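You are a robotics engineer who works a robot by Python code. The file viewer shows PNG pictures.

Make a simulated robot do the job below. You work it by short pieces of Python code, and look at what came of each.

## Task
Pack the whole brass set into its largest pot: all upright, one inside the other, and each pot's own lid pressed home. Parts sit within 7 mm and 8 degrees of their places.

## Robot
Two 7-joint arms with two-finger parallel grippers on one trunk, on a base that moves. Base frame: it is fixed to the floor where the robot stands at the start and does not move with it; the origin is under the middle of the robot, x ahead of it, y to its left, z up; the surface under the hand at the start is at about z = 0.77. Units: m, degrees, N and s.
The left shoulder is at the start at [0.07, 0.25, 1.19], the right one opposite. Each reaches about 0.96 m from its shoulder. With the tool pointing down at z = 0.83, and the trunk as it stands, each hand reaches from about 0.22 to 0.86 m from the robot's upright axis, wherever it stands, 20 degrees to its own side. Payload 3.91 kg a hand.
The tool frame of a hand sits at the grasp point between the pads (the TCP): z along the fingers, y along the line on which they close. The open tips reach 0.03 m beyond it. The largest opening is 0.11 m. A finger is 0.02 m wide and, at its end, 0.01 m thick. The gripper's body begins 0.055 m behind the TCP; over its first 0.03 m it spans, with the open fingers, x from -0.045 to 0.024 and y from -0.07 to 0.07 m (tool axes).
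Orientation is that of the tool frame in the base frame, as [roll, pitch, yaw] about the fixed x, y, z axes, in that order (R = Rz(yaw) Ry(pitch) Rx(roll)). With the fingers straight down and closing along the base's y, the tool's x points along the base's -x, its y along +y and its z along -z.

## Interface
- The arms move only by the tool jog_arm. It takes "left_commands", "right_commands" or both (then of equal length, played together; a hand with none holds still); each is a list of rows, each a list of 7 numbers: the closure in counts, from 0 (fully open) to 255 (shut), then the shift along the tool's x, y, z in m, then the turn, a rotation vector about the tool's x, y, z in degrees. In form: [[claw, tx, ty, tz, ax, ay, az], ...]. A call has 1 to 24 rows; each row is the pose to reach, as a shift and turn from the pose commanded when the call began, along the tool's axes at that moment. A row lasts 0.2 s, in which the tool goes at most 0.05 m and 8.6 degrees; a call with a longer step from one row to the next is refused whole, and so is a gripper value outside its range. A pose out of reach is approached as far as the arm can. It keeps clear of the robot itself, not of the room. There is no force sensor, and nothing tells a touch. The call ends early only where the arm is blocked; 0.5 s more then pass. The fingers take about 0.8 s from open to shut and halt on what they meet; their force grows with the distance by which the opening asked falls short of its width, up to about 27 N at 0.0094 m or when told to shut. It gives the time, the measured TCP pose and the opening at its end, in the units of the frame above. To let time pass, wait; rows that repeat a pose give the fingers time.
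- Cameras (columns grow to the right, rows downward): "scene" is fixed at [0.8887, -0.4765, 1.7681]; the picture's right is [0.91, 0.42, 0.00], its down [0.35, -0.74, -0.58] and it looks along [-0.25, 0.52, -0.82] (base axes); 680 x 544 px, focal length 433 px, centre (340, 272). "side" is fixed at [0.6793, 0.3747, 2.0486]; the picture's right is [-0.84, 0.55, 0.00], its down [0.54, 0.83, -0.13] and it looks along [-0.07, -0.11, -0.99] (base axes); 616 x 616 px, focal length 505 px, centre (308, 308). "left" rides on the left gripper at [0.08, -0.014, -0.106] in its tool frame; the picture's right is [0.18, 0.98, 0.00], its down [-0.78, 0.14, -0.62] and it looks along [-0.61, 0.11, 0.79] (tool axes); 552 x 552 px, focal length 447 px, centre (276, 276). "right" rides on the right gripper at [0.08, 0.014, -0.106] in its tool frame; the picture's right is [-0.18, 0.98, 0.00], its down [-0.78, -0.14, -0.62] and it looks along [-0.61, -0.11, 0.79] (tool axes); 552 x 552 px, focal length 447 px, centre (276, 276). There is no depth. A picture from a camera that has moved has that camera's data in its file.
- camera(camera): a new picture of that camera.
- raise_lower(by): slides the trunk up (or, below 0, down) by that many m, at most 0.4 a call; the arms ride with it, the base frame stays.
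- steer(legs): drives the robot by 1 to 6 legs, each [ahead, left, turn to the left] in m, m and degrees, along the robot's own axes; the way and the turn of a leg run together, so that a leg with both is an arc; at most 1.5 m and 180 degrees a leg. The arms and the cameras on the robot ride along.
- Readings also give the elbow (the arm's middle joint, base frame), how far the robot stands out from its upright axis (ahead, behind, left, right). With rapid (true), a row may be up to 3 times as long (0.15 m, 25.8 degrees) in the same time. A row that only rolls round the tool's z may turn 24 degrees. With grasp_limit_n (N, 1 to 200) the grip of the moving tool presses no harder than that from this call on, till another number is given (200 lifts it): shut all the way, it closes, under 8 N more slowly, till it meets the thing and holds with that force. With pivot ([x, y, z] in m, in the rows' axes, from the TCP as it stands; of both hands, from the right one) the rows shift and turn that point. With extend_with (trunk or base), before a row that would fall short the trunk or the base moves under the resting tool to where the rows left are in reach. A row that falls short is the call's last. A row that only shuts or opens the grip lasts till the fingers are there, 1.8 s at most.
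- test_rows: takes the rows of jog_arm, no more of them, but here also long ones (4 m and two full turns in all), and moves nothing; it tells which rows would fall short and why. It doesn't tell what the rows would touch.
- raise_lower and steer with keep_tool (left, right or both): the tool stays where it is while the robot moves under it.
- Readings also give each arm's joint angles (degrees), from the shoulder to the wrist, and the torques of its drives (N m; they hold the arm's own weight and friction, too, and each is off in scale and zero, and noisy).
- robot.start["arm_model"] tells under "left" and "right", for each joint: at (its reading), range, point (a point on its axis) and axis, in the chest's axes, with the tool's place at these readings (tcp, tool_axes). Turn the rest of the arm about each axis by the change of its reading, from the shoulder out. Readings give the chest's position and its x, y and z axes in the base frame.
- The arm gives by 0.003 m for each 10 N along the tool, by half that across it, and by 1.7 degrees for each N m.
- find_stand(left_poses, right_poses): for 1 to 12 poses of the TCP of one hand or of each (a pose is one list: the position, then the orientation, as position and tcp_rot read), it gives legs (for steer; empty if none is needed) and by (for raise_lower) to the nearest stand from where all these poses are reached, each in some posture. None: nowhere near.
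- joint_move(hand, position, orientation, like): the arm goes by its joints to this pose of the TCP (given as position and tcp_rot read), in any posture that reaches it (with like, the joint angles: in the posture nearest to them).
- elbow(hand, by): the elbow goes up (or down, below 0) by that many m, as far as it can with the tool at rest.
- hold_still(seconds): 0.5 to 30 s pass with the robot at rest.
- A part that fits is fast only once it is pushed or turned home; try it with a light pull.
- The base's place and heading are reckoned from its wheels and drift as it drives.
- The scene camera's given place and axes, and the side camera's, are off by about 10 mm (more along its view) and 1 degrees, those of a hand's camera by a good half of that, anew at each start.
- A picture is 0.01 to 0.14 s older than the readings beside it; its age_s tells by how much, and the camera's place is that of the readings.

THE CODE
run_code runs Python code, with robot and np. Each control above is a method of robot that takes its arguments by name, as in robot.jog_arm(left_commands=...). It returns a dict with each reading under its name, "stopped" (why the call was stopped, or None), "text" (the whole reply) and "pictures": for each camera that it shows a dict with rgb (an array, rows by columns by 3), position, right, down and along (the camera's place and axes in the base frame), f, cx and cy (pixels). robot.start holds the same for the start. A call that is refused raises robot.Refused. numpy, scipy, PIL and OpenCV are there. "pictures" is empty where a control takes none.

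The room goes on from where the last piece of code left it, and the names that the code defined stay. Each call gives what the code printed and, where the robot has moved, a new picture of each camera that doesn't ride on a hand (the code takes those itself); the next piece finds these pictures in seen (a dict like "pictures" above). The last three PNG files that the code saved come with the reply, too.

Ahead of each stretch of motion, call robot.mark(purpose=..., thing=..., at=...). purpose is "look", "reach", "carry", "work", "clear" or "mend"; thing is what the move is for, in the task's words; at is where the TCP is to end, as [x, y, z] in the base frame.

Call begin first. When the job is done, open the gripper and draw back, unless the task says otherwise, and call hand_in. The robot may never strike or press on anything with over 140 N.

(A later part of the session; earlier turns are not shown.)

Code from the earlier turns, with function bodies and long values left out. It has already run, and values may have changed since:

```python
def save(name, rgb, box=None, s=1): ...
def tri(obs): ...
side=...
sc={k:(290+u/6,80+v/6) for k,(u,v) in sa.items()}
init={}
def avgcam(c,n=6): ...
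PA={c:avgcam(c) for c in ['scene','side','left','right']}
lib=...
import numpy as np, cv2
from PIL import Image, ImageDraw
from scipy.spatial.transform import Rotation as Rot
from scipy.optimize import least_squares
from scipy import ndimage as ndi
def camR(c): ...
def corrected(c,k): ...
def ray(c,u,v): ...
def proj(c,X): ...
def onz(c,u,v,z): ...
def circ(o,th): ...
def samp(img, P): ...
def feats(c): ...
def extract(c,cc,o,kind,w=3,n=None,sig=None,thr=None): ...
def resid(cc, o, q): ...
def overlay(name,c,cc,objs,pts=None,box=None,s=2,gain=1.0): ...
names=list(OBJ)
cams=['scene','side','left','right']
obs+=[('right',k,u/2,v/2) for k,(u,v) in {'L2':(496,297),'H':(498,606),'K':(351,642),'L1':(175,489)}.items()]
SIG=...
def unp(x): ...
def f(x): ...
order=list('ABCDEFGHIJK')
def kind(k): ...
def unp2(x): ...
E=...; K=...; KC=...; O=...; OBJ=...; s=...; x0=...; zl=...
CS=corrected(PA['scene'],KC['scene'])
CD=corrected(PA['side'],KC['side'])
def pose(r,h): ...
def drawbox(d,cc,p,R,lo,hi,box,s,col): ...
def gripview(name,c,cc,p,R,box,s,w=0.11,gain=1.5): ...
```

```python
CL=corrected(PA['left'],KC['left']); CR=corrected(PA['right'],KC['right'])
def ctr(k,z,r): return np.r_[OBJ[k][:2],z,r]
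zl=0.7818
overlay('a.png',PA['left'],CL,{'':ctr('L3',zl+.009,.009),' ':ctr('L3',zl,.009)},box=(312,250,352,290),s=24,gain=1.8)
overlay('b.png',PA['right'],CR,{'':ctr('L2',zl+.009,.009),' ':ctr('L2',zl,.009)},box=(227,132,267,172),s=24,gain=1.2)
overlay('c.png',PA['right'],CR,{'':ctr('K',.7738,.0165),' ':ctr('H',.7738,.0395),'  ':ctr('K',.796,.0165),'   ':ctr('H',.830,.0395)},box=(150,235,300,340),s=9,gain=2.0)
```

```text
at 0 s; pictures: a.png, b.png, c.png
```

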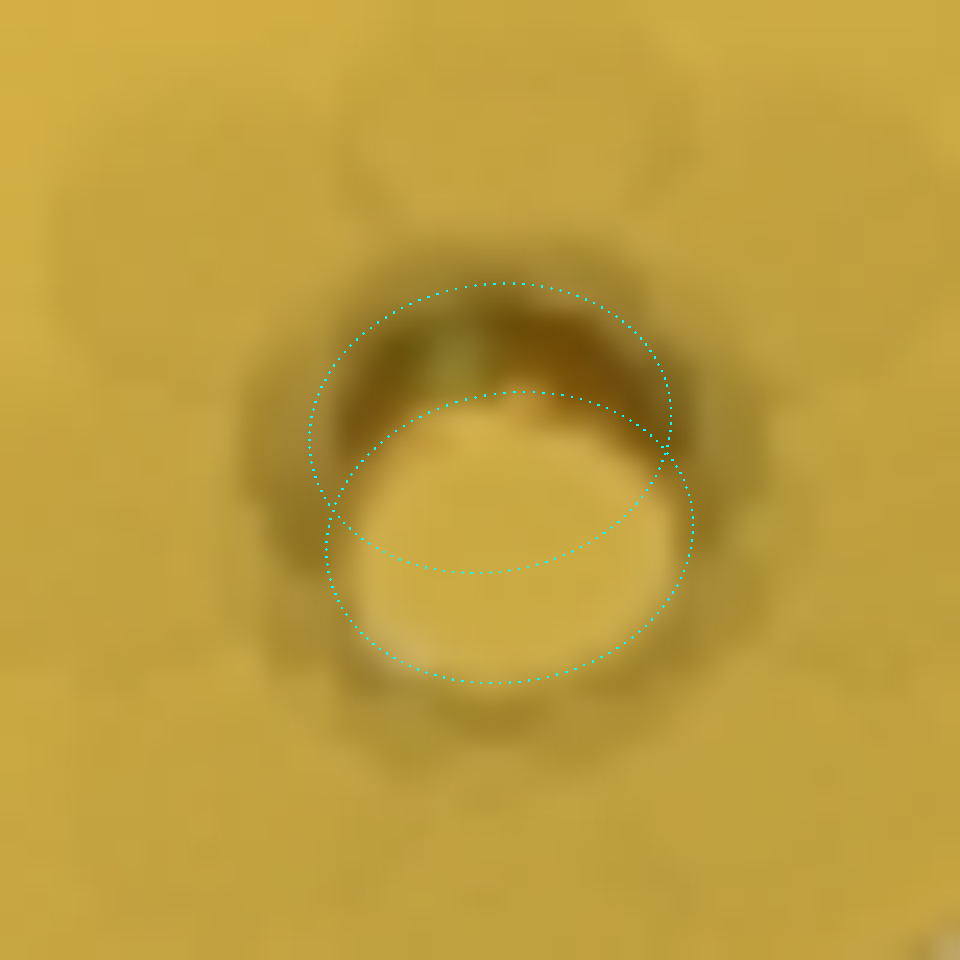

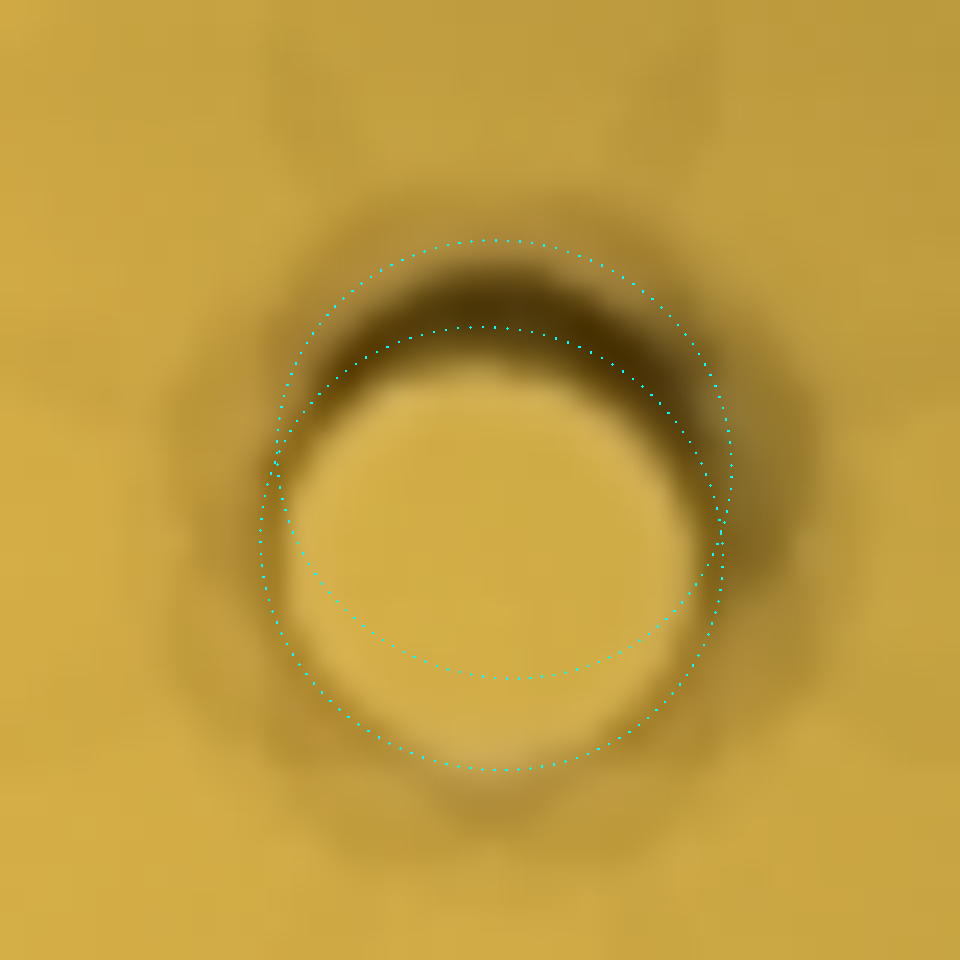

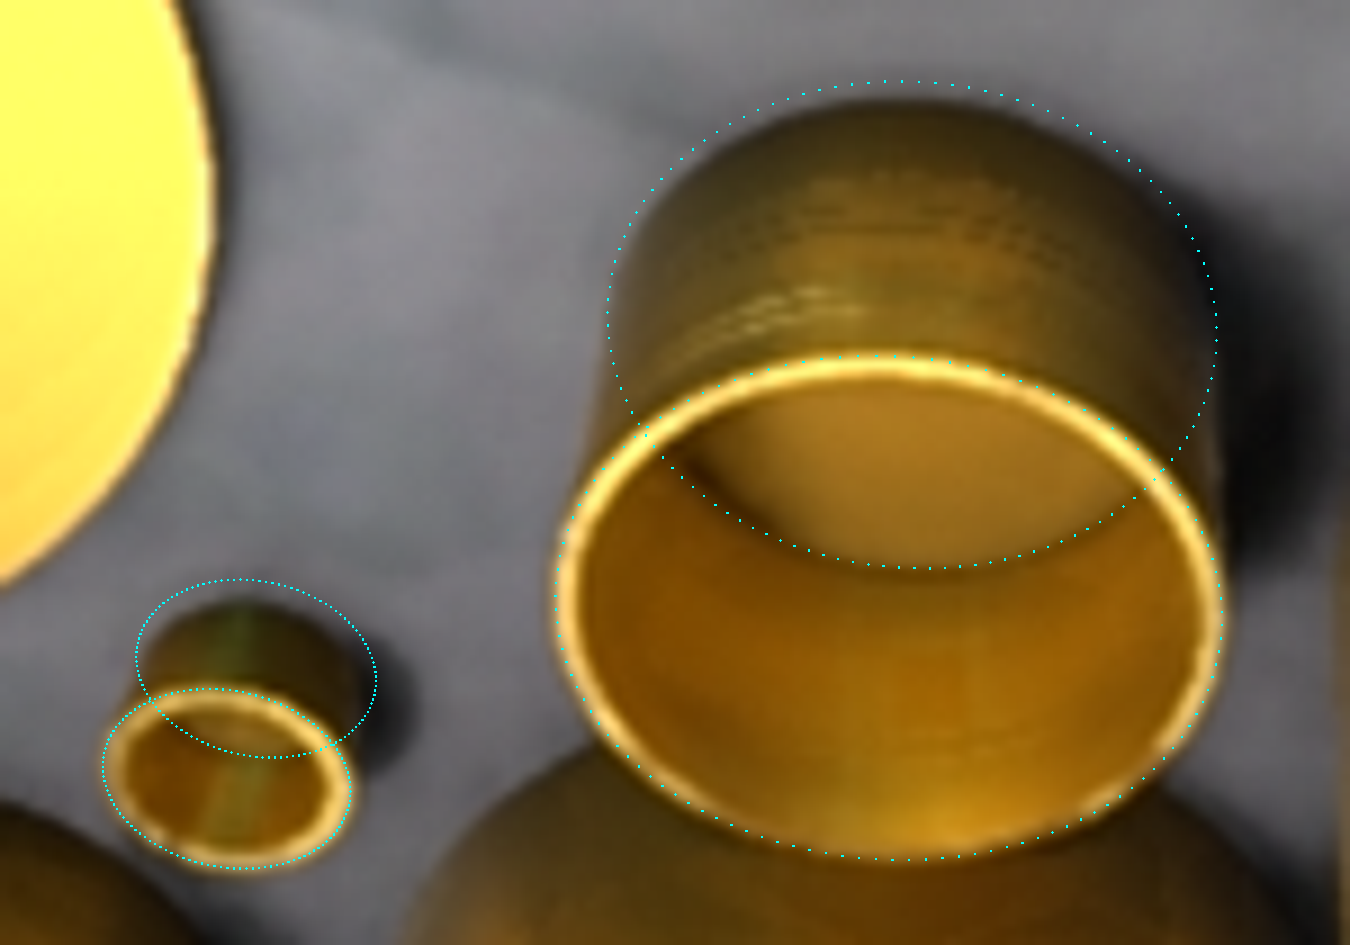

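```python
lib2=r'''
AM=robot.start['arm_model']
def fk(h,q,allp=False):
    m=AM[h]; R=np.eye(3); t=np.zeros(3); pts=[];axs=[]
    for i in range(7):
        p=np.array(m['point'][i]);a=np.array(m['axis'][i]);a=a/np.linalg.norm(a)
        pts.append(R@p+t);axs.append(R@a)
        Ri=Rot.from_rotvec(a*np.radians(q[i]-m['at'][i])).as_matrix()
        t=R@(p-Ri@p)+t; R=R@Ri
    P=R@np.array(m['tcp'])+t; RR=R@np.array(m['tool_axes']).T
    return (P,RR,np.array(pts),np.array(axs)) if allp else (P,RR)
def Rdown(psi,tilt=0):
    return Rot.from_euler('z',psi,degrees=True).as_matrix()@np.diag([-1.,1,-1])@Rot.from_euler('y',tilt,degrees=True).as_matrix()
def pose(r,h): return np.array(r[h+'_position']), Rot.from_euler('xyz',r[h+'_tcp_rot'],degrees=True).as_matrix()
def boxpts(lo,hi,d=0.003):
    g=[np.linspace(a,b,max(2,int((b-a)/d)+1)) for a,b in zip(lo,hi)]
    X=np.stack(np.meshgrid(*g),-1).reshape(-1,3)
    return X[((X==np.array(lo))|(X==np.array(hi))).any(1)]
def cylpts(r,z0,z1):
    return np.array([[r*np.cos(a),r*np.sin(a),z] for a in np.linspace(0,2*np.pi,48,endpoint=False) for z in np.linspace(z0,z1,6)])
BODY=np.vstack([boxpts((-.024,-.06,-.092),(.024,.06,-.055)),boxpts((-.045,-.02,-.09),(-.024,.02,-.055)),cylpts(.036,-.105,-.09),cylpts(.046,-.15,-.105),cylpts(.068,-.25,-.15),boxpts((.072,-.034,-.14),(.112,.002,-.098)),boxpts((.03,-.02,-.13),(.08,.005,-.11))])
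def grip_pts(w):
    return np.vstack([BODY]+[boxpts((-.012,min(s*w/2,s*(w/2+.016)),-.055),(.012,max(s*w/2,s*(w/2+.016)),.012)) for s in (-1,1)]+[boxpts((-.01,min(s*w/2,s*(w/2+.011)),.012),(.01,max(s*w/2,s*(w/2+.011)),.03)) for s in (-1,1)])
def cyl_dist(X,o,top=None):
    dr=np.hypot(X[:,0]-o[0],X[:,1]-o[1])-(o[3]+.0015); dz=X[:,2]-(o[2] if top is None else top)
    return np.where((dr>0)&(dz>0),np.hypot(dr,dz),np.maximum(dr,dz)).min()
'''
open('lib2.py','w').write(lib2); exec(lib2)
TH=np.radians(16.8); U=np.array([np.cos(TH),np.sin(TH)]); V=np.array([-np.sin(TH),np.cos(TH)])
def clear(k,ztip,psi,w,present,tilt=0):
    R=Rdown(psi,tilt); p=np.r_[OBJ[k][:2],ztip]-R@[0,0,.03]
    X=p+grip_pts(w)@R.T
    d={n:cyl_dist(X,OBJ[n]) for n in present if n!=k}
    d['back']=0.97-(X[:,:2]@U).max(); d['leftw']=0.705-(X[:,:2]@V).max()
    n=min(d,key=d.get); return d[n],n
for k,z,w,pres in [('K',.7915,.05,'ABCDEFGHIJ'),('J',.796,.065,'ABCDEFGHI'),('I',.812,.06,'ABCDEFGH'),('L9',.783,.04,'ABCDEFGHI'),('H',.817,.035,'ABCDEFG'),('L8',.783,.04,'ABCDEFGH'),('G',.836,.035,'ABCDEF')]:
    print(k,' '.join('%d:%d%s'%(psi,1000*clear(k,z,psi,w,pres)[0],clear(k,z,psi,w,pres)[1][0]) for psi in range(-180,180,15)))
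```

```text
K -180:-9D -165:-2G -150:-2G -135:-2G -120:-2G -105:-7D -90:-20D -75:-25D -60:-23D -45:-23D -30:-25D -15:-21D 0:-9D 15:-11D 30:-8D 45:-8D 60:-11D 75:-9D 90:-20D 105:-25D 120:-23D 135:-23D 150:-25D 165:-21D
J -180:-12B -165:-12B -150:6B -135:-1B -120:-3B -105:0B -90:-1B -75:-3B -60:1B -45:12B -30:10F -15:11F 0:10F 15:11B 30:8B 45:-1B 60:-3B 75:0B 90:-1B 105:-3B 120:-7B 135:-12B 150:-12B 165:-12B
I -180:-2B -165:1B -150:3B -135:3B -120:3B -105:3B -90:3B -75:3B -60:2B -45:-2B -30:0B -15:1B 0:-2B 15:1B 30:11B 45:13B 60:15B 75:16B 90:13B 105:13B 120:2B 135:-2B 150:0B 165:1B
L9 -180:-20b -165:-16b -150:-13b -135:-3b -120:13b -105:28b -90:28b -75:28b -60:28b -45:28b -30:28b -15:28b 0:28b 15:28b 30:28b 45:28b 60:28b 75:28b 90:28b 105:28b 120:28b 135:13b 150:-4b 165:-16b
H -180:-2C -165:4C -150:4D -135:0D -120:0D -105:0D -90:0D -75:0D -60:-1C -45:-2C -30:1C -15:-1C 0:-2C 15:4C 30:4D 45:0D 60:0D 75:0D 90:0D 105:0D 120:-1C 135:-2C 150:1C 165:-1C
L8 -180:-4E -165:0E -150:-3E -135:-4E -120:4E -105:18E -90:28E -75:28E -60:28E -45:19E -30:5E -15:-3E 0:-4E 15:0E 30:-3E 45:-4E 60:4E 75:10E 90:11E 105:14E 120:11E 135:10E 150:5E 165:-3E
G -180:20D -165:20D -150:23D -135:31D -120:43D -105:49D -90:46D -75:35D -60:24D -45:20D -30:20D -15:21D 0:20D 15:20D 30:23D 45:28D 60:28D 75:31D 90:28D 105:28D 120:24D 135:20D 150:20D 165:21D
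at 0 s; pictures: none, as the robot has not moved
```

```python
pL,RL=pose(robot.start,'left')
def toolcam(cc,p,R):
    d=dict(cc); d['position']=R.T@(cc['position']-p)
    for k in ('right','down','along'): d[k]=R.T@np.array(cc[k])
    return d
TL0=toolcam(PA['left'],pL,RL); TL=toolcam(CL,pL,RL)
print({k:TL0[k].round(4) for k in ('position','right','down','along')})
def onplane(c,u,v,ax,val):
    d=ray(c,u,v);return c['position']+d*(val-c['position'][ax])/d[ax]
for nm,(u,v) in {'Lnear':(208,342),'Lfar':(214,442),'Rnear':(866,453),'Rfar':(826,527)}.items():
    print(nm,(1000*onplane(TL,u/2,v/2,1,-.055 if nm[0]=='L' else .055)).round(1),(1000*onplane(TL0,u/2,v/2,1,-.055 if nm[0]=='L' else .055)).round(1))
for u,v in [(208,342),(163,333),(145,340),(85,412),(42,418),(0,462),(866,453),(905,457),(925,468),(965,545),(1005,562),(1103,728)]:
    print((u,v),(1000*onplane(TL,u/2,v/2,0,.01)).round(1))
save('a.png',np.clip(PA['left']['rgb']*1.8,0,255),(0,150,140,350),6)
save('b.png',np.clip(PA['left']['rgb']*1.8,0,255),(400,210,552,410),6)
```

```text
{'position': array([ 0.079 , -0.015 , -0.1056]), 'right': array([0.1787, 0.9839, 0.    ]), 'down': array([-0.775 ,  0.1408, -0.616 ]), 'along': array([-0.6062,  0.11  ,  0.7877])}
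Lnear [  8.1 -55.   27.7] [ 13.6 -55.   18.1]
Lfar [-10.6 -55.   28.1] [ -3.8 -55.   18.1]
Rnear [ 7.5 55.  27.9] [ 6.2 55.  30.6]
Rfar [-10.   55.   29.8] [-12.   55.   32.7]
(208, 342) [ 10.  -53.9  24.1]
(163, 333) [ 10.  -60.7  24.6]
(145, 340) [ 10.  -62.2  21.5]
(85, 412) [ 10.  -62.3  -0.5]
(42, 418) [ 10.  -66.4  -3.4]
(0, 462) [ 10.  -66.6 -13.9]
(866, 453) [10.  52.5 23.1]
(905, 457) [10.  59.7 24. ]
(925, 468) [10.  62.3 21.3]
(965, 545) [10.  60.9 -0. ]
(1005, 562) [10.  66.  -2.9]
(1103, 728) [ 10.   64.5 -34.3]
at 0 s; pictures: a.png, b.png
```

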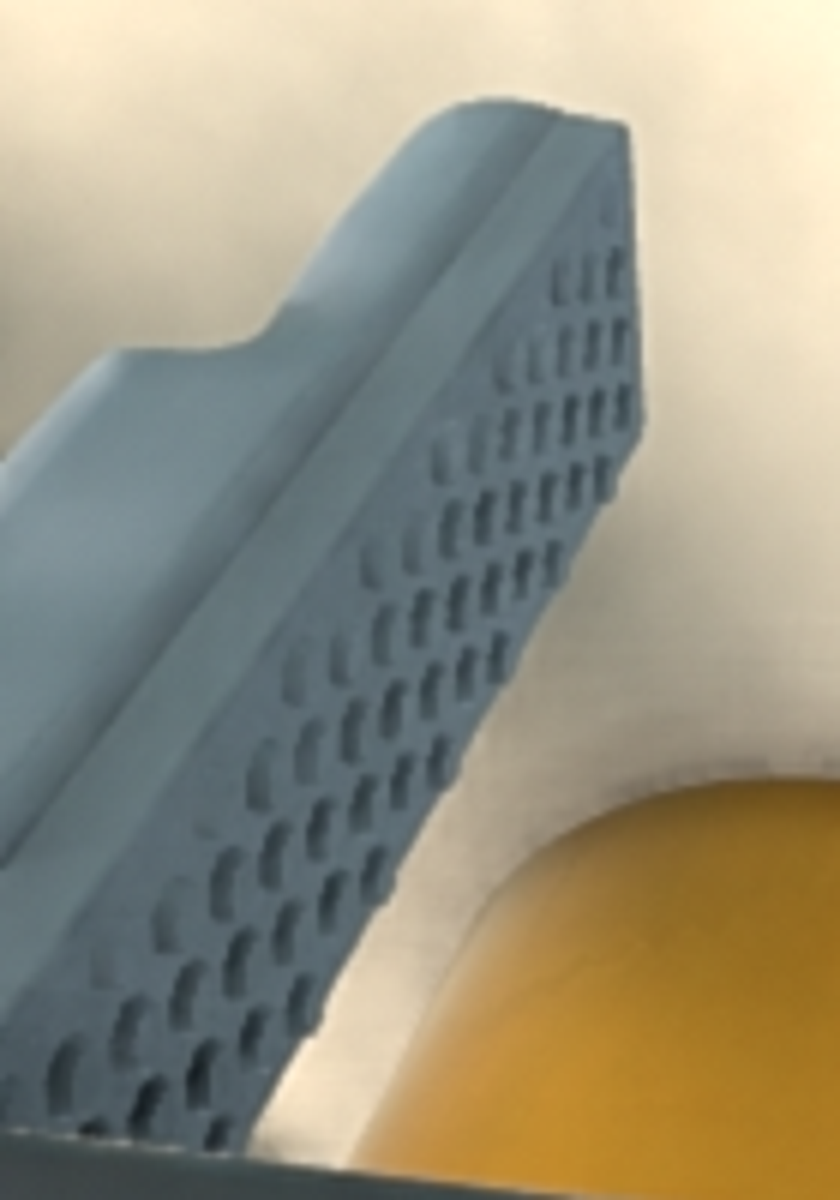

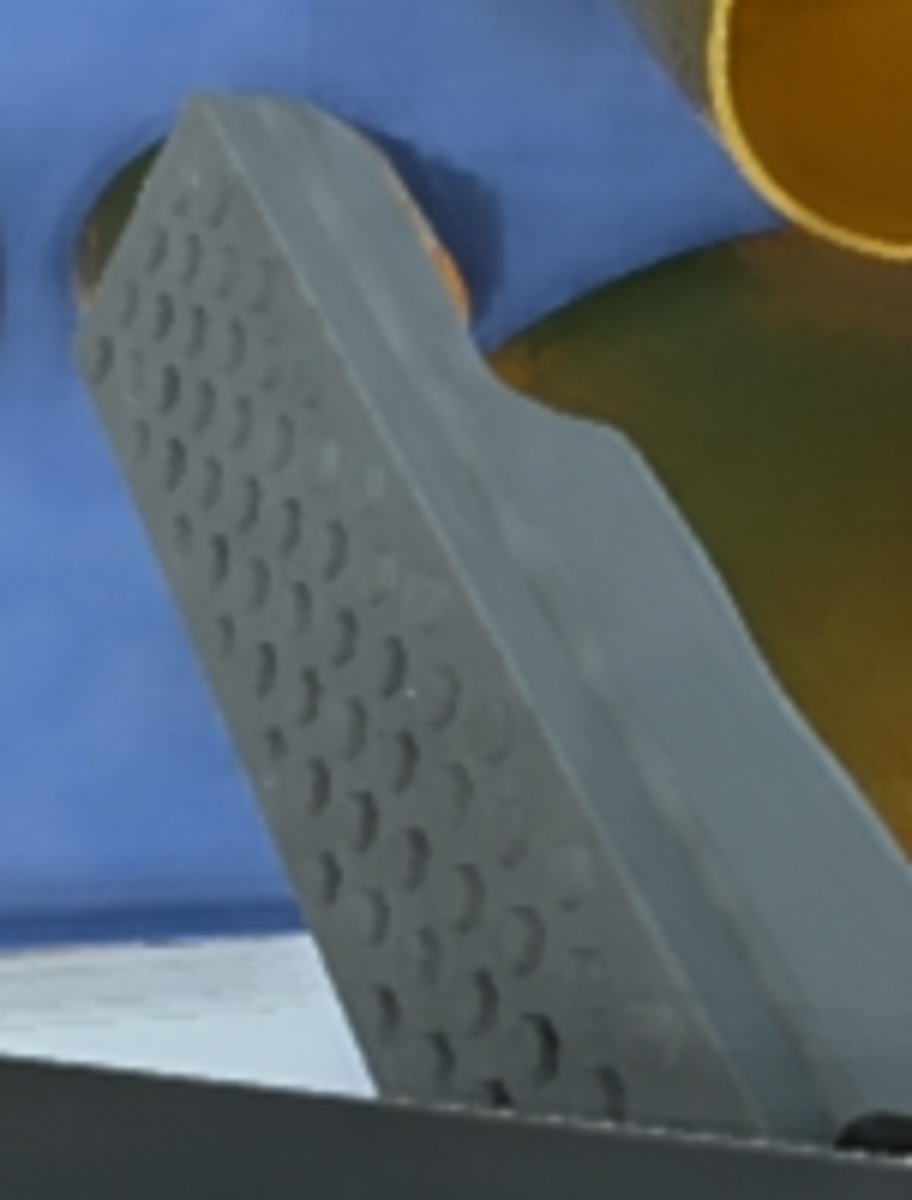

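```python
for i in range(3):
    r=robot.camera(camera='left'); print(r['text']); print({k:v for k,v in r['pictures']['left'].items() if k!='rgb'})
def P6(k,ztip,psi): 
    return [float(OBJ[k][0]),float(OBJ[k][1]),ztip+.03]+[float(a) for a in Rot.from_matrix(Rdown(psi)).as_euler('xyz',degrees=True)]
L=[P6('K',.7915,-142),P6('J',.796,-10),P6('B',1.11,17),P6('B',.94,17),P6('G',.836,-15),P6('D',.88,17),P6('D',1.03,17),P6('E',.87,17),P6('L5',.783,-15),P6('L7',.783,17),P6('L8',.783,-45),P6('L9',.783,17)]
r=robot.find_stand(left_poses=L); print(r['text'])
```

```text
taken
{'position': array([0.3341, 0.3565, 1.2122]), 'right': array([-1.787e-01,  9.839e-01,  3.000e-04]), 'down': array([0.7761, 0.1408, 0.6146]), 'along': array([ 0.6048,  0.11  , -0.7888]), 'f': 447.0, 'cx': 276.0, 'cy': 276.0, 'age_s': 0.029}
taken
{'position': array([0.3341, 0.3565, 1.2122]), 'right': array([-1.787e-01,  9.839e-01,  3.000e-04]), 'down': array([0.7761, 0.1408, 0.6146]), 'along': array([ 0.6048,  0.11  , -0.7888]), 'f': 447.0, 'cx': 276.0, 'cy': 276.0, 'age_s': 0.029}
taken
{'position': array([0.3341, 0.3565, 1.2122]), 'right': array([-1.787e-01,  9.839e-01,  3.000e-04]), 'down': array([0.7761, 0.1408, 0.6146]), 'along': array([ 0.6048,  0.11  , -0.7888]), 'f': 447.0, 'cx': 276.0, 'cy': 276.0, 'age_s': 0.029}
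legs: None
by: None
at 0 s; pictures: scene, side
```

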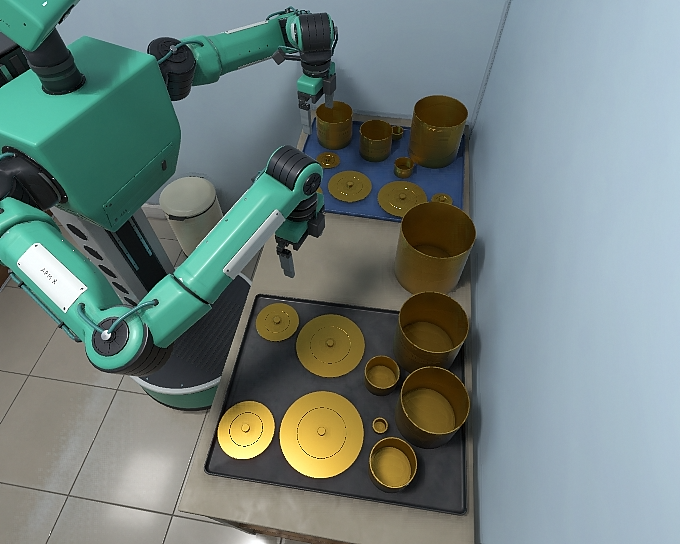

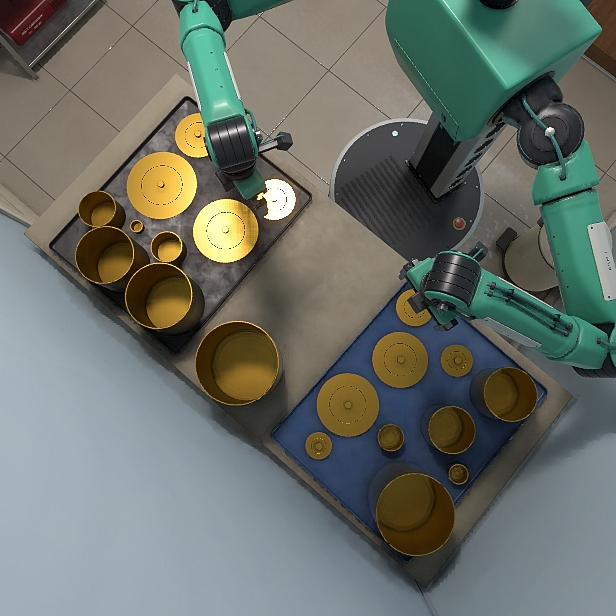

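```python
lo=np.array(AM['left']['range'])[:,0]; hi=np.array(AM['left']['range'])[:,1]
def ik(h,P,R,q0,qn=None,it=80):
    q=np.array(q0,float)
    for i in range(it):
        p,r,pts,ax=fk(h,q,True)
        e=np.r_[P-p,Rot.from_matrix(R@r.T).as_rotvec()*0.3]
        J=np.vstack([np.cross(ax,p-pts).T,ax.T*0.3])
        dq=J.T@np.linalg.solve(J@J.T+1e-4*np.eye(6),e)
        N=np.eye(7)-np.linalg.pinv(J)@J
        m=15; g=np.where(q>hi-m,-(q-hi+m)/m,0)+np.where(q<lo+m,(lo+m-q)/m,0)
        if i<it-10: dq+=N@g*0.1
        dq*=min(1,0.25/np.abs(dq).max())
        q=np.clip(q+np.degrees(dq),lo,hi)
    p,r,pts,ax=fk(h,q,True)
    return q,np.linalg.norm(P-p),np.degrees(np.linalg.norm(Rot.from_matrix(R@r.T).as_rotvec())),pts
print('max reach',max(np.linalg.norm((lambda a:a[5]-a[1])(fk('left',[60,70,-30,q4,90,0,0],True)[2])) for q4 in range(2,30)),[round(np.linalg.norm((lambda a:a[5]-a[1])(fk('left',[60,70,-30,q4,90,0,0],True)[2])),3) for q4 in range(2,50,5)])
SEQ=[('K',.7915,-142),('J',.796,-10),('I',.812,60),('L9',.783,60),('I',.815,60),('H',.817,22),('L8',.783,-70),('H',.834,22),('G',.836,17),('L7',.783,17),('G',.852,17),('F',.855,17),('L6',.783,17),('F',.87,17),('E',.872,17),('L5',.783,17),('E',.886,17),('D',1.03,17),('D',.89,17),('L4',.783,17),('D',.905,17),('C',1.07,17),('L3',.783,17),('B',1.10,17),('B',.94,17),('L2',.783,17),('A',1.13,17),('L1',.783,17)]
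def stand(ub,vb,h):
    xy=ub*U+vb*V; return np.r_[xy,np.radians(16.8+h)]
def tochest(st,P,R,zc=1.189):
    Rb=Rot.from_euler('z',st[2]).as_matrix()
    return Rb.T@(P-np.r_[st[:2],zc])-[0.0037,0,0],Rb.T@R
for h,vb in [(-50,-0.09),(-60,-0.05)]:
    st=stand(.05,vb,h); q=np.array(AM['left']['at']); print('stand',st.round(3))
    for k,z,psi in SEQ:
        P,R=tochest(st,np.r_[OBJ[k][:2],z+.03],Rdown(psi))
        q,ep,er,pts=ik('left',P,R,q)
        print(k,z,q.round(0),round(ep*1000,1),round(er,1),'reach',round(np.linalg.norm(pts[5]-pts[1]),3),'elbow',pts[3].round(2))
```

```text
max reach 0.7709671426998992 [np.float64(0.771), np.float64(0.771), np.float64(0.77), np.float64(0.767), np.float64(0.763), np.float64(0.758), np.float64(0.751), np.float64(0.743), np.float64(0.733), np.float64(0.722)]
stand [ 0.074 -0.072 -0.579]
K 0.7915 [ 61.  35. -63.  66.  65. -88. -83.] 0.0 0.0 reach 0.669 elbow [ 0.37  0.46 -0.16]
J 0.796 [  90.  119. -133.   43.  125.  -62.  -62.] 0.0 0.0 reach 0.731 elbow [-0.12  0.61 -0.01]
I 0.812 [  53.  117. -110.   78.  127.  -45.   36.] 0.0 0.0 reach 0.623 elbow [-0.07  0.61  0.09]
L9 0.783 [ 48.  99. -94.  64. 120. -53.  48.] 0.0 0.0 reach 0.675 elbow [0.04 0.65 0.03]
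I 0.815 [  49.  117. -109.   78.  130.  -44.   34.] 0.0 0.0 reach 0.623 elbow [-0.06  0.61  0.1 ]
H 0.817 [ 46.  48. -47.  87.  62. -96.  82.] 0.0 0.0 reach 0.588 elbow [ 0.28  0.53 -0.18]
L8 0.783 [  27.  122. -130.  107.   36.   13.   -2.] 0.0 0.0 reach 0.49 elbow [-0.04  0.6   0.17]
H 0.834 [  45.   46.  -41.   88.   60. -100.   81.] 0.0 0.0 reach 0.583 elbow [ 0.28  0.53 -0.19]
G 0.836 [ 67.  18. -49.  40.  51. -93.  63.] 0.0 0.0 reach 0.736 elbow [ 0.42  0.36 -0.14]
L7 0.783 [  27.  123. -120.  133.    6.  -14.  119.] 0.0 0.0 reach 0.347 elbow [-0.04  0.59  0.18]
G 0.852 [ 67.  18. -46.  42.  49. -95.  63.] 0.0 0.0 reach 0.734 elbow [ 0.42  0.36 -0.14]
F 0.855 [  57.  131. -116.   82.  128.  -47.  -20.] 0.0 0.0 reach 0.606 elbow [-0.15  0.56  0.13]
L6 0.783 [-62. 147.  -0. 135. 164.  20.  55.] 28.2 27.8 reach 0.33 elbow [0.37 0.47 0.14]
F 0.87 [  53.  132. -115.   83.  132.  -47.  -22.] 0.0 0.0 reach 0.603 elbow [-0.14  0.56  0.15]
E 0.872 [  48.  140. -131.   90.  151.  -36.  -47.] 0.0 0.0 reach 0.574 elbow [-0.16  0.52  0.19]
L5 0.783 [-66. 147.  15. 106. 134. -10. 115.] 219.7 47.5 reach 0.495 elbow [0.38 0.46 0.12]
E 0.886 [  46.  141. -129.   90.  152.  -37.  -48.] 0.0 0.0 reach 0.572 elbow [-0.16  0.51  0.2 ]
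D 1.03 [-65. 146.  41.  56. 128. -77.  58.] 0.0 0.0 reach 0.7 elbow [0.38 0.46 0.13]
D 0.89 [-66. 147.  28.  57. 138. -60.  55.] 80.6 7.4 reach 0.697 elbow [0.38 0.46 0.12]
L4 0.783 [  28.  122. -109.  113.  115.  -13.   15.] 0.0 0.0 reach 0.456 elbow [-0.03  0.6   0.17]
D 0.905 [-66. 147.  29.  57. 137. -62.  55.] 67.9 6.3 reach 0.697 elbow [0.38 0.46 0.12]
C 1.07 [-38. 132.  19.  81. 128. -72.  56.] 0.0 0.0 reach 0.612 elbow [0.25 0.54 0.2 ]
L3 0.783 [ 24. 112. -88.  91. 127. -32.  10.] 0.0 0.0 reach 0.567 elbow [0.01 0.63 0.12]
B 1.1 [ 29. 112. -78.  26. 140. -90. -34.] 0.0 0.0 reach 0.759 elbow [0.   0.63 0.12]
B 0.94 [  48.  106. -103.   34.  143.  -74.  -32.] 0.0 0.0 reach 0.748 elbow [-0.01  0.64  0.06]
L2 0.783 [-65. 139.  21. 113.  90. -36. 110.] 0.0 0.0 reach 0.459 elbow [0.35 0.5  0.11]
A 1.13 [ 10. 116. -16.  89. 116. -87.  43.] 0.0 0.0 reach 0.576 elbow [0.05 0.61 0.17]
L1 0.783 [-66. 147.  37.  85. 113. -45.  96.] 151.9 15.1 reach 0.596 elbow [0.38 0.46 0.13]
stand [ 0.062 -0.033 -0.754]
K 0.7915 [ 56.  45. -58.  69.  66. -88. -80.] 0.0 0.0 reach 0.657 elbow [ 0.32  0.52 -0.15]
J 0.796 [  88.  131. -132.   46.  124.  -61.  -61.] 0.0 0.0 reach 0.724 elbow [-0.19  0.56 -0.01]
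I 0.812 [  55.  125. -121.   80.  135.  -41.   31.] 0.0 0.0 reach 0.614 elbow [-0.12  0.59  0.11]
L9 0.783 [  49.  107. -108.   67.  133.  -46.   44.] 0.0 0.0 reach 0.663 elbow [-0.01  0.64  0.06]
I 0.815 [  53.  125. -121.   81.  137.  -40.   30.] 0.0 0.0 reach 0.613 elbow [-0.11  0.59  0.12]
H 0.817 [ 34.  53. -30.  90.  59. -99.  83.] 0.0 0.0 reach 0.575 elbow [ 0.22  0.56 -0.2 ]
L8 0.783 [  46.  134. -146.  108.    1.   11.   28.] 0.0 0.0 reach 0.486 elbow [-0.14  0.54  0.17]
H 0.834 [-60. 135.  16.  91. 122. -42.  82.] 0.0 0.0 reach 0.57 elbow [0.32 0.53 0.13]
G 0.836 [-66. 147.  27.  53. 142. -56.  64.] 159.1 14.2 reach 0.707 elbow [0.38 0.46 0.12]
L7 0.783 [-51. 110. -78. 134. 118.  47.  27.] 0.0 0.0 reach 0.341 elbow [0.16 0.63 0.07]
G 0.852 [-66. 147.  28.  53. 141. -58.  64.] 145.2 13.1 reach 0.707 elbow [0.38 0.46 0.12]
F 0.855 [  51.  135. -129.   84.  149.  -39.  -33.] 0.0 0.0 reach 0.599 elbow [-0.15  0.54  0.16]
L6 0.783 [-62. 147.  -4. 136. 164.  20.  60.] 20.8 23.1 reach 0.325 elbow [0.37 0.47 0.14]
F 0.87 [ -17.  108. -122.   85.   63.   54.   86.] 0.0 0.0 reach 0.596 elbow [0.09 0.63 0.11]
E 0.872 [ -31.   93. -132.   90.   88.   73.   62.] 0.0 0.0 reach 0.571 elbow [0.06 0.65 0.01]
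L5 0.783 [-66. 147.  41.  99. 100. -45. 127.] 142.8 15.4 reach 0.532 elbow [0.38 0.45 0.13]
E 0.886 [  42.  141. -146.   91.    1.   34.  110.] 0.0 0.0 reach 0.569 elbow [-0.15  0.51  0.21]
D 1.03 [-54. 147. -35.  80.  36.  53. 172.] 256.1 18.1 reach 0.616 elbow [0.34 0.48 0.18]
D 0.89 [-66. 147. -31.  75.  40.  46. 172.] 235.6 11.9 reach 0.634 elbow [0.37 0.47 0.12]
L4 0.783 [  23.  122. -120.  115.   28.    5.  106.] 0.0 0.0 reach 0.448 elbow [-0.02  0.6   0.18]
D 0.905 [-65. 147. -32.  77.  40.  46. 172.] 246.9 12.6 reach 0.628 elbow [0.37 0.47 0.12]
C 1.07 [-40. 147. -41.  92.  26.  53. 172.] 162.6 17.8 reach 0.566 elbow [0.29 0.48 0.24]
L3 0.783 [-14. 115. -84.  94.  23.  23. 132.] 0.0 0.0 reach 0.556 elbow [0.1  0.62 0.15]
B 1.1 [  14.  115. -132.   33.   24.   84.  130.] 0.0 0.0 reach 0.75 elbow [0.02 0.62 0.15]
B 0.94 [  26.  107. -135.   39.   19.   68.  130.] 0.0 0.0 reach 0.739 elbow [0.01 0.63 0.09]
L2 0.783 [-60. 147. -11. 116.  49.   4. 172.] 63.0 17.8 reach 0.441 elbow [0.36 0.47 0.15]
A 1.13 [-18. 147. -59.  94.   5.  58. 172.] 79.4 9.3 reach 0.556 elbow [0.17 0.48 0.31]
L1 0.783 [-66. 147. -11.  97.  55.  18. 172.] 228.5 26.0 reach 0.538 elbow [0.38 0.47 0.12]
at 0 s; pictures: none, as the robot has not moved
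```

```python
def rowto(p0,R0,p,R,claw):
    return [float(claw)]+[float(a) for a in R0.T@(p-p0)]+[float(a) for a in np.degrees(Rot.from_matrix(R0.T@R).as_rotvec())]
def virt(st,P,R):
    Rb=Rot.from_euler('z',st[2]).as_matrix()
    return Rb.T@(P-np.r_[st[:2],0]),Rb.T@R
def vtest(st,seq):
    rows=[rowto(pL,RL,*virt(st,np.r_[OBJ[k][:2],z+.03],Rdown(psi)),0) for k,z,psi in seq]
    try:
        r=robot.test_rows(left_commands=rows); return r
    except robot.Refused as e: return {'text':'REF '+str(e)}
st=stand(.05,-0.09,-50)
r=vtest(st,[('K',.95,-60),('K',.7915,-142),('K',.98,-100),('J',.98,-10),('J',.796,-10),('J',.9,-10),('I',.9,60),('I',.812,60),('L9',.783,60)])
print(r['text']); print(r.keys())
```

```text
every row is in reach
dict_keys(['stopped', 'text', 'every row is in reach', 'pictures'])
at 0 s; pictures: scene, side
```

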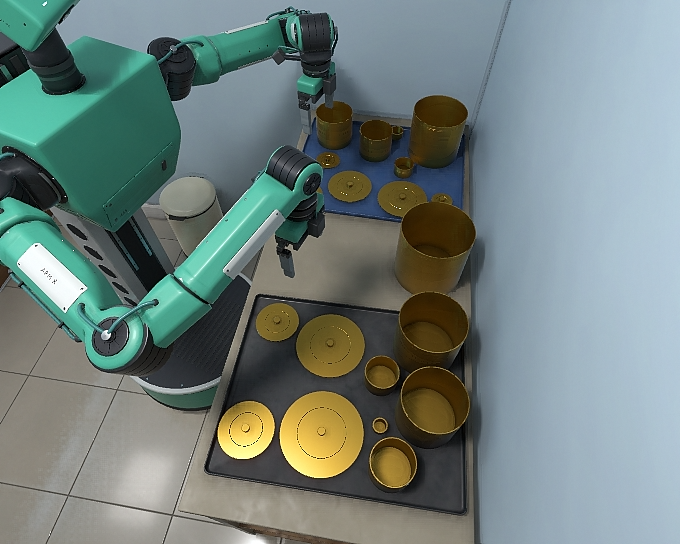

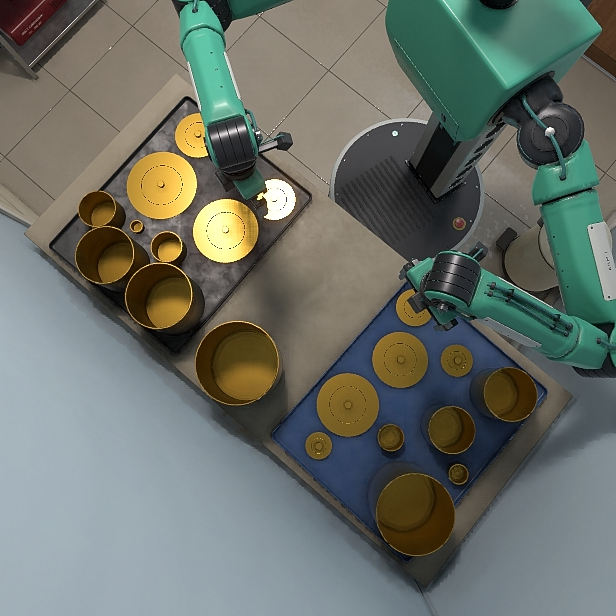

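```python
T={
'KJI':[('K',.95,-60),('K',.7915,-142),('K',.98,-100),('J',.98,-10),('J',.796,-10),('J',.9,-10),('I',.9,60),('I',.812,60),('L9',.783,60),('I',.9,60),('H',.97,22),('H',.817,22)],
'L8':[('H',.95,22),('H',.817,22),('H',.95,22),('L8',.9,-70),('L8',.783,-70),('L8',.9,-70),('H',.95,22),('H',.834,22),('G',.95,17),('G',.836,17)],
'L8b':[('H',.95,22),('H',.817,22),('H',.95,22),('L8',.9,105),('L8',.783,105),('L8',.9,105),('H',.95,22),('H',.834,22),('G',.95,17),('G',.836,17)],
'L7':[('G',.95,17),('L7',.85,17),('L7',.783,17),('G',.95,17),('G',.852,17),('G',.97,17),('F',.97,17),('F',.855,17)],
'L6':[('F',.95,17),('L6',.85,17),('L6',.783,17),('F',.95,17),('F',.87,17),('F',.99,17),('E',.99,17),('E',.872,17),('E',.95,17),('L6',.85,17)],
'E':[('L6',.85,17),('E',.95,17),('E',.886,17),('E',1.03,17),('D',1.03,17),('D',.89,17),('D',.95,17),('L4',.85,17),('L4',.783,17)],
'C':[('D',1.07,17),('C',1.07,17),('C',.95,17),('L3',.9,17),('L3',.783,17),('C',.95,17),('C',1.10,17),('L3',1.10,17),('B',1.10,17),('B',.94,17)],
'B':[('B',.97,17),('L2',.85,17),('L2',.783,17),('B',.97,17),('B',1.13,17),('A',1.13,17),('A',.94,17)],
}
for ub,vb,h in [(.05,-0.09,-50),(.06,-0.11,-43),(.06,-0.07,-55)]:
    st=stand(ub,vb,h); print('=====',ub,vb,h)
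    for n,sq in T.items(): print(n,vtest(st,sq)['text'][:600])
```

```text
===== 0.05 -0.09 -50
KJI every row is in reach
L8 left hand would fall short: row 9, 10 (row 9: joint 1, 2 at its end (1 is at the shoulder); short by 0.163 m and 4.0 degrees; another posture of the arm reaches the last pose; with extend_with the robot looks for a place from which the rows are in reach)
L8b left hand would fall short: row 9, 10 (row 9: joint 1, 2 at its end (1 is at the shoulder); short by 0.163 m and 4.0 degrees; another posture of the arm reaches the last pose; with extend_with the robot looks for a place from which the rows are in reach)
L7 left hand would fall short: row 2, 3 (row 2: joint 4 at its end (1 is at the shoulder); short by 0.248 m and 0.0 degrees; another posture of the arm reaches the last pose; with extend_with the robot looks for a place from which the rows are in reach)
L6 left hand would fall short: row 2, 3, 4, 10 (row 2: joint 4 at its end (1 is at the shoulder); short by 0.319 m and 0.0 degrees; another posture of the arm reaches the last pose; with extend_with the robot looks for a place from which the rows are in reach)
E left hand would fall short: row 2, 3, 4, 5 (row 2: joint 4 at its end (1 is at the shoulder); short by 0.713 m and 0.0 degrees; another posture of the arm reaches the last pose; with extend_with the robot looks for a place from which the rows are in reach)
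C every row is in reach
B every row is in reach
===== 0.06 -0.11 -43
KJI every row is in reach
L8 left hand would fall short: row 8, 9, 10 (row 8: joint 1, 2 at its end (1 is at the shoulder); short by 0.029 m and 0.0 degrees; another posture of the arm reaches the last pose; with extend_with the robot looks for a place from which the rows are in reach)
L8b left hand would fall short: row 8, 9, 10 (row 8: joint 1, 2 at its end (1 is at the shoulder); short by 0.029 m and 0.0 degrees; another posture of the arm reaches the last pose; with extend_with the robot looks for a place from which the rows are in reach)
L7 left hand would fall short: row 2 (row 2: joint 4 at its end (1 is at the shoulder); short by 0.235 m and 0.0 degrees; another posture of the arm reaches the last pose; with extend_with the robot looks for a place from which the rows are in reach)
L6 left hand would fall short: row 2, 3, 4, 10 (row 2: joint 4 at its end (1 is at the shoulder); short by 0.314 m and 0.0 degrees; another posture of the arm reaches the last pose; with extend_with the robot looks for a place from which the rows are in reach)
E left hand would fall short: row 2, 3, 4, 5 (row 2: joint 4 at its end (1 is at the shoulder); short by 0.699 m and 0.0 degrees; another posture of the arm reaches the last pose; with extend_with the robot looks for a place from which the rows are in reach)
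C every row is in reach
B every row is in reach
===== 0.06 -0.07 -55
KJI every row is in reach
L8 left hand would fall short: row 9, 10 (row 9: joint 1, 2 at its end (1 is at the shoulder); short by 0.091 m and 2.0 degrees; another posture of the arm reaches the last pose; with extend_with the robot looks for a place from which the rows are in reach)
L8b left hand would fall short: row 9, 10 (row 9: joint 1, 2 at its end (1 is at the shoulder); short by 0.091 m and 2.0 degrees; another posture of the arm reaches the last pose; with extend_with the robot looks for a place from which the rows are in reach)
L7 left hand would fall short: row 2, 3, 4 (row 2: joint 4 at its end (1 is at the shoulder); short by 0.303 m and 0.0 degrees; another posture of the arm reaches the last pose; with extend_with the robot looks for a place from which the rows are in reach)
L6 left hand would fall short: row 1, 2, 3, 4, 7, 8, 9, 10 (row 1: joint 2, 6 at its end (1 is at the shoulder); short by 0.261 m and 20.0 degrees; another posture of the arm reaches the last pose; with extend_with the robot looks for a place from which the rows are in reach)
E left hand would fall short: row 2, 3, 4, 5 (row 2: joint 4 at its end (1 is at the shoulder); short by 0.73 m and 0.0 degrees; another posture of the arm reaches the last pose; with extend_with the robot looks for a place from which the rows are in reach)
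C every row is in reach
B every row is in reach
at 0 s; pictures: scene, side
```

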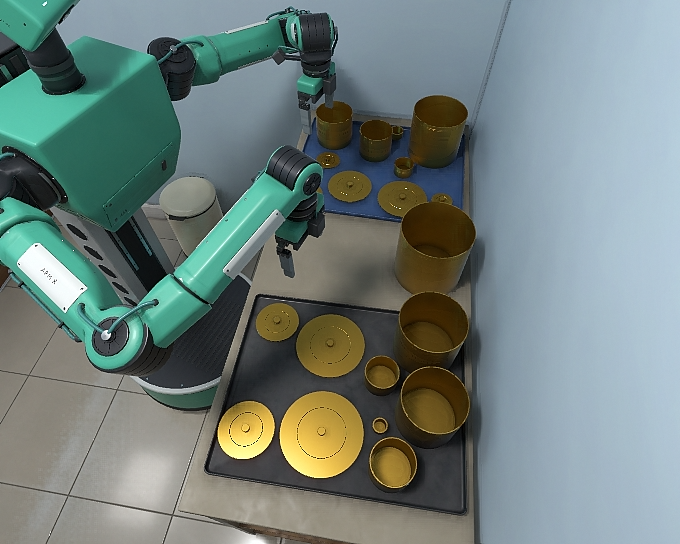

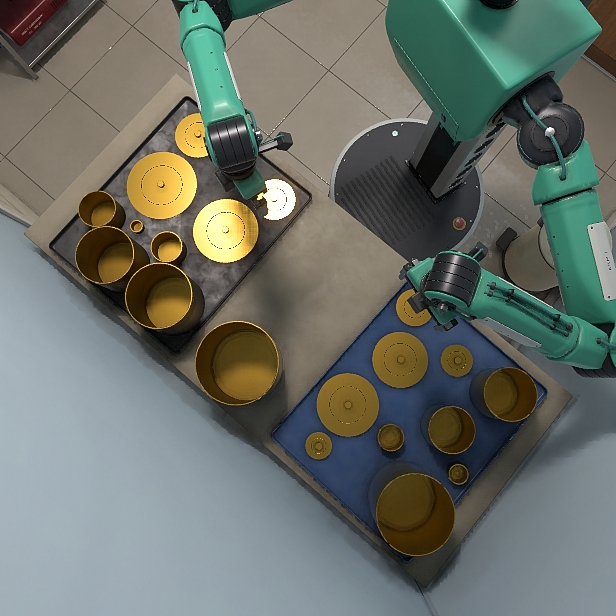

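```python
def shoulder(st): return st[:2]+Rot.from_euler('z',st[2]).as_matrix()[:2,:2]@[0.07,0.25]
def vtest2(st,seq,rb=0.5,nmid=2):
    S=shoulder(st); W=[]
    for i,(k,z,psi) in enumerate(seq):
        P=np.r_[OBJ[k][:2],z+.03]
        if W:
            P0_,psi0=W[-1][0],W[-1][1]
            a0=np.arctan2(*(P0_[:2]-S)[::-1]);a1=np.arctan2(*(P[:2]-S)[::-1]);r0=np.linalg.norm(P0_[:2]-S);r1=np.linalg.norm(P[:2]-S)
            if abs(a1-a0)>0.7:
                for t in np.linspace(0,1,nmid+2)[1:-1]:
                    a=a0+t*(a1-a0); pl=(1-t)*P0_+t*P; r=max(np.linalg.norm(pl[:2]-S),rb)
                    W.append((np.r_[S+r*np.array([np.cos(a),np.sin(a)]),pl[2]],psi0+t*(psi-psi0),'.'))
        W.append((P,psi,k))
    rows=[rowto(pL,RL,*virt(st,P,Rdown(psi)),0) for P,psi,k in W]
    try: t=robot.test_rows(left_commands=rows)['text']
    except robot.Refused as e: t='REF '+str(e)
    return t.split('; another')[0][:200]+'   '+' '.join('%d:%s'%(i+1,w[2]) for i,w in enumerate(W) if w[2]!='.')*('every' not in t)
T={
'L8':[('H',.95,22),('H',.817,22),('H',.95,22),('L8',.9,-70),('L8',.783,-70),('L8',.9,-70),('H',.95,22),('H',.834,22),('G',.95,17),('G',.836,17)],
'L7':[('G',.95,17),('L7',.85,17),('L7',.783,17),('G',.95,17),('G',.852,17),('G',.97,17)],
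'F':[('G',.97,17),('F',.97,17),('F',.855,17),('F',.95,17),('L6',.85,17),('L6',.783,17)],
'L6':[('L6',.783,17),('F',.95,17),('F',.87,17),('F',.99,17),('E',.99,17),('E',.872,17),('E',.95,17),('L6',.85,17)],
'E':[('L6',.85,17),('E',.95,17),('E',.886,17),('E',1.03,17),('D',1.03,17),('D',.89,17)],
'L4':[('D',.95,17),('L4',.85,17),('L4',.783,17),('D',.95,17),('D',.89,17)],
}
for ub,vb,h in [(.06,-0.11,-43),(.05,-0.09,-50)]:
  for rb in (0.45,0.58):
    st=stand(ub,vb,h); print('=====',ub,vb,h,rb)
    for n,sq in T.items(): print(n,vtest2(st,sq,rb))
```

```text
===== 0.06 -0.11 -43 0.45
L8 left hand would fall short: row 12, 13, 14 (row 12: joint 1, 2 at its end (1 is at the shoulder); short by 0.026 m and 0.0 degrees   1:H 2:H 3:H 6:L8 7:L8 8:L8 11:H 12:H 13:G 14:G
L7 every row is in reach   
F every row is in reach   
L6 every row is in reach   
E left hand would fall short: row 6, 7, 8, 9, 10 (row 6: joint 2, 5 at its end (1 is at the shoulder); short by 0.005 m and 0.0 degrees   1:L6 4:E 5:E 6:E 9:D 10:D
L4 every row is in reach   
===== 0.06 -0.11 -43 0.58
L8 left hand would fall short: row 12, 13, 14 (row 12: joint 1, 2 at its end (1 is at the shoulder); short by 0.026 m and 0.0 degrees   1:H 2:H 3:H 6:L8 7:L8 8:L8 11:H 12:H 13:G 14:G
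L7 every row is in reach   
F every row is in reach   
L6 every row is in reach   
E left hand would fall short: row 6, 9, 10 (row 6: joint 2, 5 at its end (1 is at the shoulder); short by 0.006 m and 0.0 degrees   1:L6 4:E 5:E 6:E 9:D 10:D
L4 every row is in reach   
===== 0.05 -0.09 -50 0.45
L8 left hand would fall short: row 13, 14 (row 13: joint 1, 2 at its end (1 is at the shoulder); short by 0.164 m and 4.0 degrees   1:H 2:H 3:H 6:L8 7:L8 8:L8 11:H 12:H 13:G 14:G
L7 every row is in reach   
F every row is in reach   
L6 left hand would fall short: row 7 (row 7: joint 2, 5 at its end (1 is at the shoulder); short by 0.005 m and 0.0 degrees   1:L6 4:F 5:F 6:F 7:E 8:E 9:E 12:L6
E left hand would fall short: row 6, 7, 8, 9, 10 (row 6: joint 2, 5 at its end (1 is at the shoulder); short by 0.045 m and 0.0 degrees   1:L6 4:E 5:E 6:E 9:D 10:D
L4 every row is in reach   
===== 0.05 -0.09 -50 0.58
L8 left hand would fall short: row 13, 14 (row 13: joint 1, 2 at its end (1 is at the shoulder); short by 0.163 m and 4.0 degrees   1:H 2:H 3:H 6:L8 7:L8 8:L8 11:H 12:H 13:G 14:G
L7 every row is in reach   
F every row is in reach   
L6 every row is in reach   
E left hand would fall short: row 6, 7, 10 (row 6: joint 2, 5 at its end (1 is at the shoulder); short by 0.045 m and 0.0 degrees   1:L6 4:E 5:E 6:E 9:D 10:D
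L4 every row is in reach
at 0 s; pictures: scene, side
```

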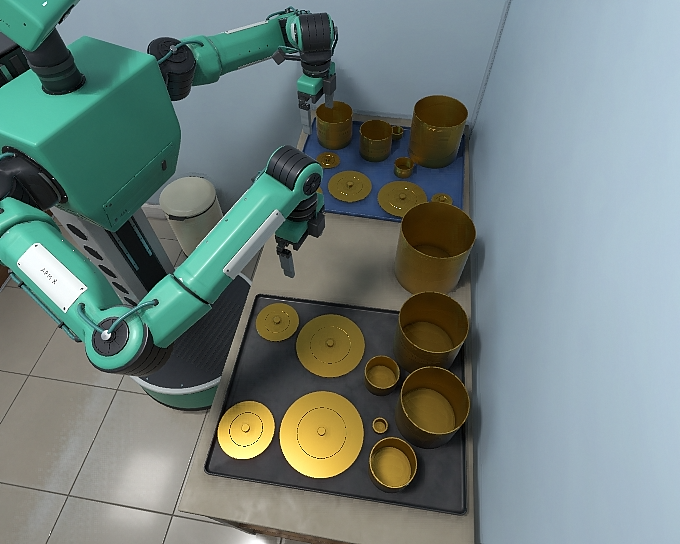

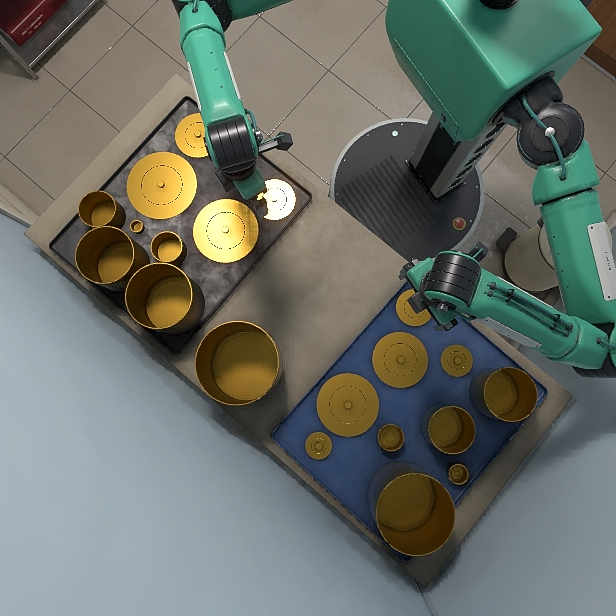

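```python
def stand_sh(ub,vs,h):
    hr=np.radians(h); return stand(ub,vs-(0.07*np.sin(hr)+0.25*np.cos(hr)),h)
T['KJI']=[('K',.95,-60),('K',.7915,-142),('K',.98,-100),('J',.98,-10),('J',.796,-10),('J',.9,-10),('I',.9,60),('I',.812,60),('L9',.783,60),('I',.9,60),('H',.97,22),('H',.817,22)]
T['C']=[('L3',.9,17),('L3',.783,17),('C',.95,17),('C',1.10,17),('L3',1.10,17),('B',1.10,17),('B',.94,17)]
T['B']=[('B',.97,17),('L2',.85,17),('L2',.783,17),('B',.97,17),('B',1.13,17),('A',1.13,17),('A',.94,17),('A',1.0,17)]
T['DC']=[('D',1.07,17),('C',1.07,17),('C',.91,17)]
T['L1']=[('A',1.0,17),('L2',.9,17),('L1',.9,17),('L1',.783,17)]
for (ub,vs,h),ns in [((.05,.05,-32),['KJI']),((.05,.005,-36),['KJI','L8','L7','F','L6','E','L4','DC']),((.05,-.045,-22),['L8','L7','F','L6','E','L4','DC']),((.05,.16,-22),['C','B','L1'])]:
    st=stand_sh(ub,vs,h); print('=====',ub,vs,h,st.round(3),shoulder(st)@U)
    for n in ns: print(n,vtest2(st,T[n],0.45))
# table edge and base
for u,v in [(388,37),(740,320),(900,448),(1382,840),(10,435),(1015,1322)]:
    X=onz(CD,20+u/2.5,60+v/2.5,0.773); print((u,v),round(X[:2]@U,3),round(X[:2]@V,3))
overlay('a.png',PA['side'],CD,{'z.2':np.array([0,0,.2,.29]),'z.3':np.array([0,0,.3,.29])},box=(310,100,510,300),s=5,gain=1.5)
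```

```text
===== 0.05 0.05 -32 [ 0.084 -0.105 -0.265] 0.24184318278925104
KJI every row is in reach   
===== 0.05 0.005 -36 [ 0.093 -0.135 -0.335] 0.25357750267936463
KJI every row is in reach   
L8 every row is in reach   
L7 every row is in reach   
F every row is in reach   
L6 every row is in reach   
E every row is in reach   
L4 every row is in reach   
DC every row is in reach   
===== 0.05 -0.045 -22 [ 0.12  -0.225 -0.091] 0.2085545181736532
L8 every row is in reach   
L7 every row is in reach   
F every row is in reach   
L6 every row is in reach   
E every row is in reach   
L4 every row is in reach   
DC every row is in reach   
===== 0.05 0.16 -22 [ 0.061 -0.029 -0.091] 0.20855451817365317
C every row is in reach   
B left hand would fall short: row 4, 5, 6 (row 4: the arm would meet the other arm; short by 0.079 m and 0.0 degrees   1:B 4:L2 5:L2 8:B 9:B 12:A 13:A 14:A
L1 left hand would fall short: row 2, 3, 4 (row 2: the arm would meet the other arm; short by 0.07 m and 0.0 degrees; no clear posture reaches the last pose from here; it does with the base 0.1 m ahead a   1:A 2:L2 3:L1 4:L1
(388, 37) 0.368 -0.647
(740, 320) 0.368 -0.144
(900, 448) 0.367 0.074
(1382, 840) 0.37 0.7
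(10, 435) 0.958 -0.649
(1015, 1322) 0.965 0.7
at 0 s; pictures: scene, side, a.png
```

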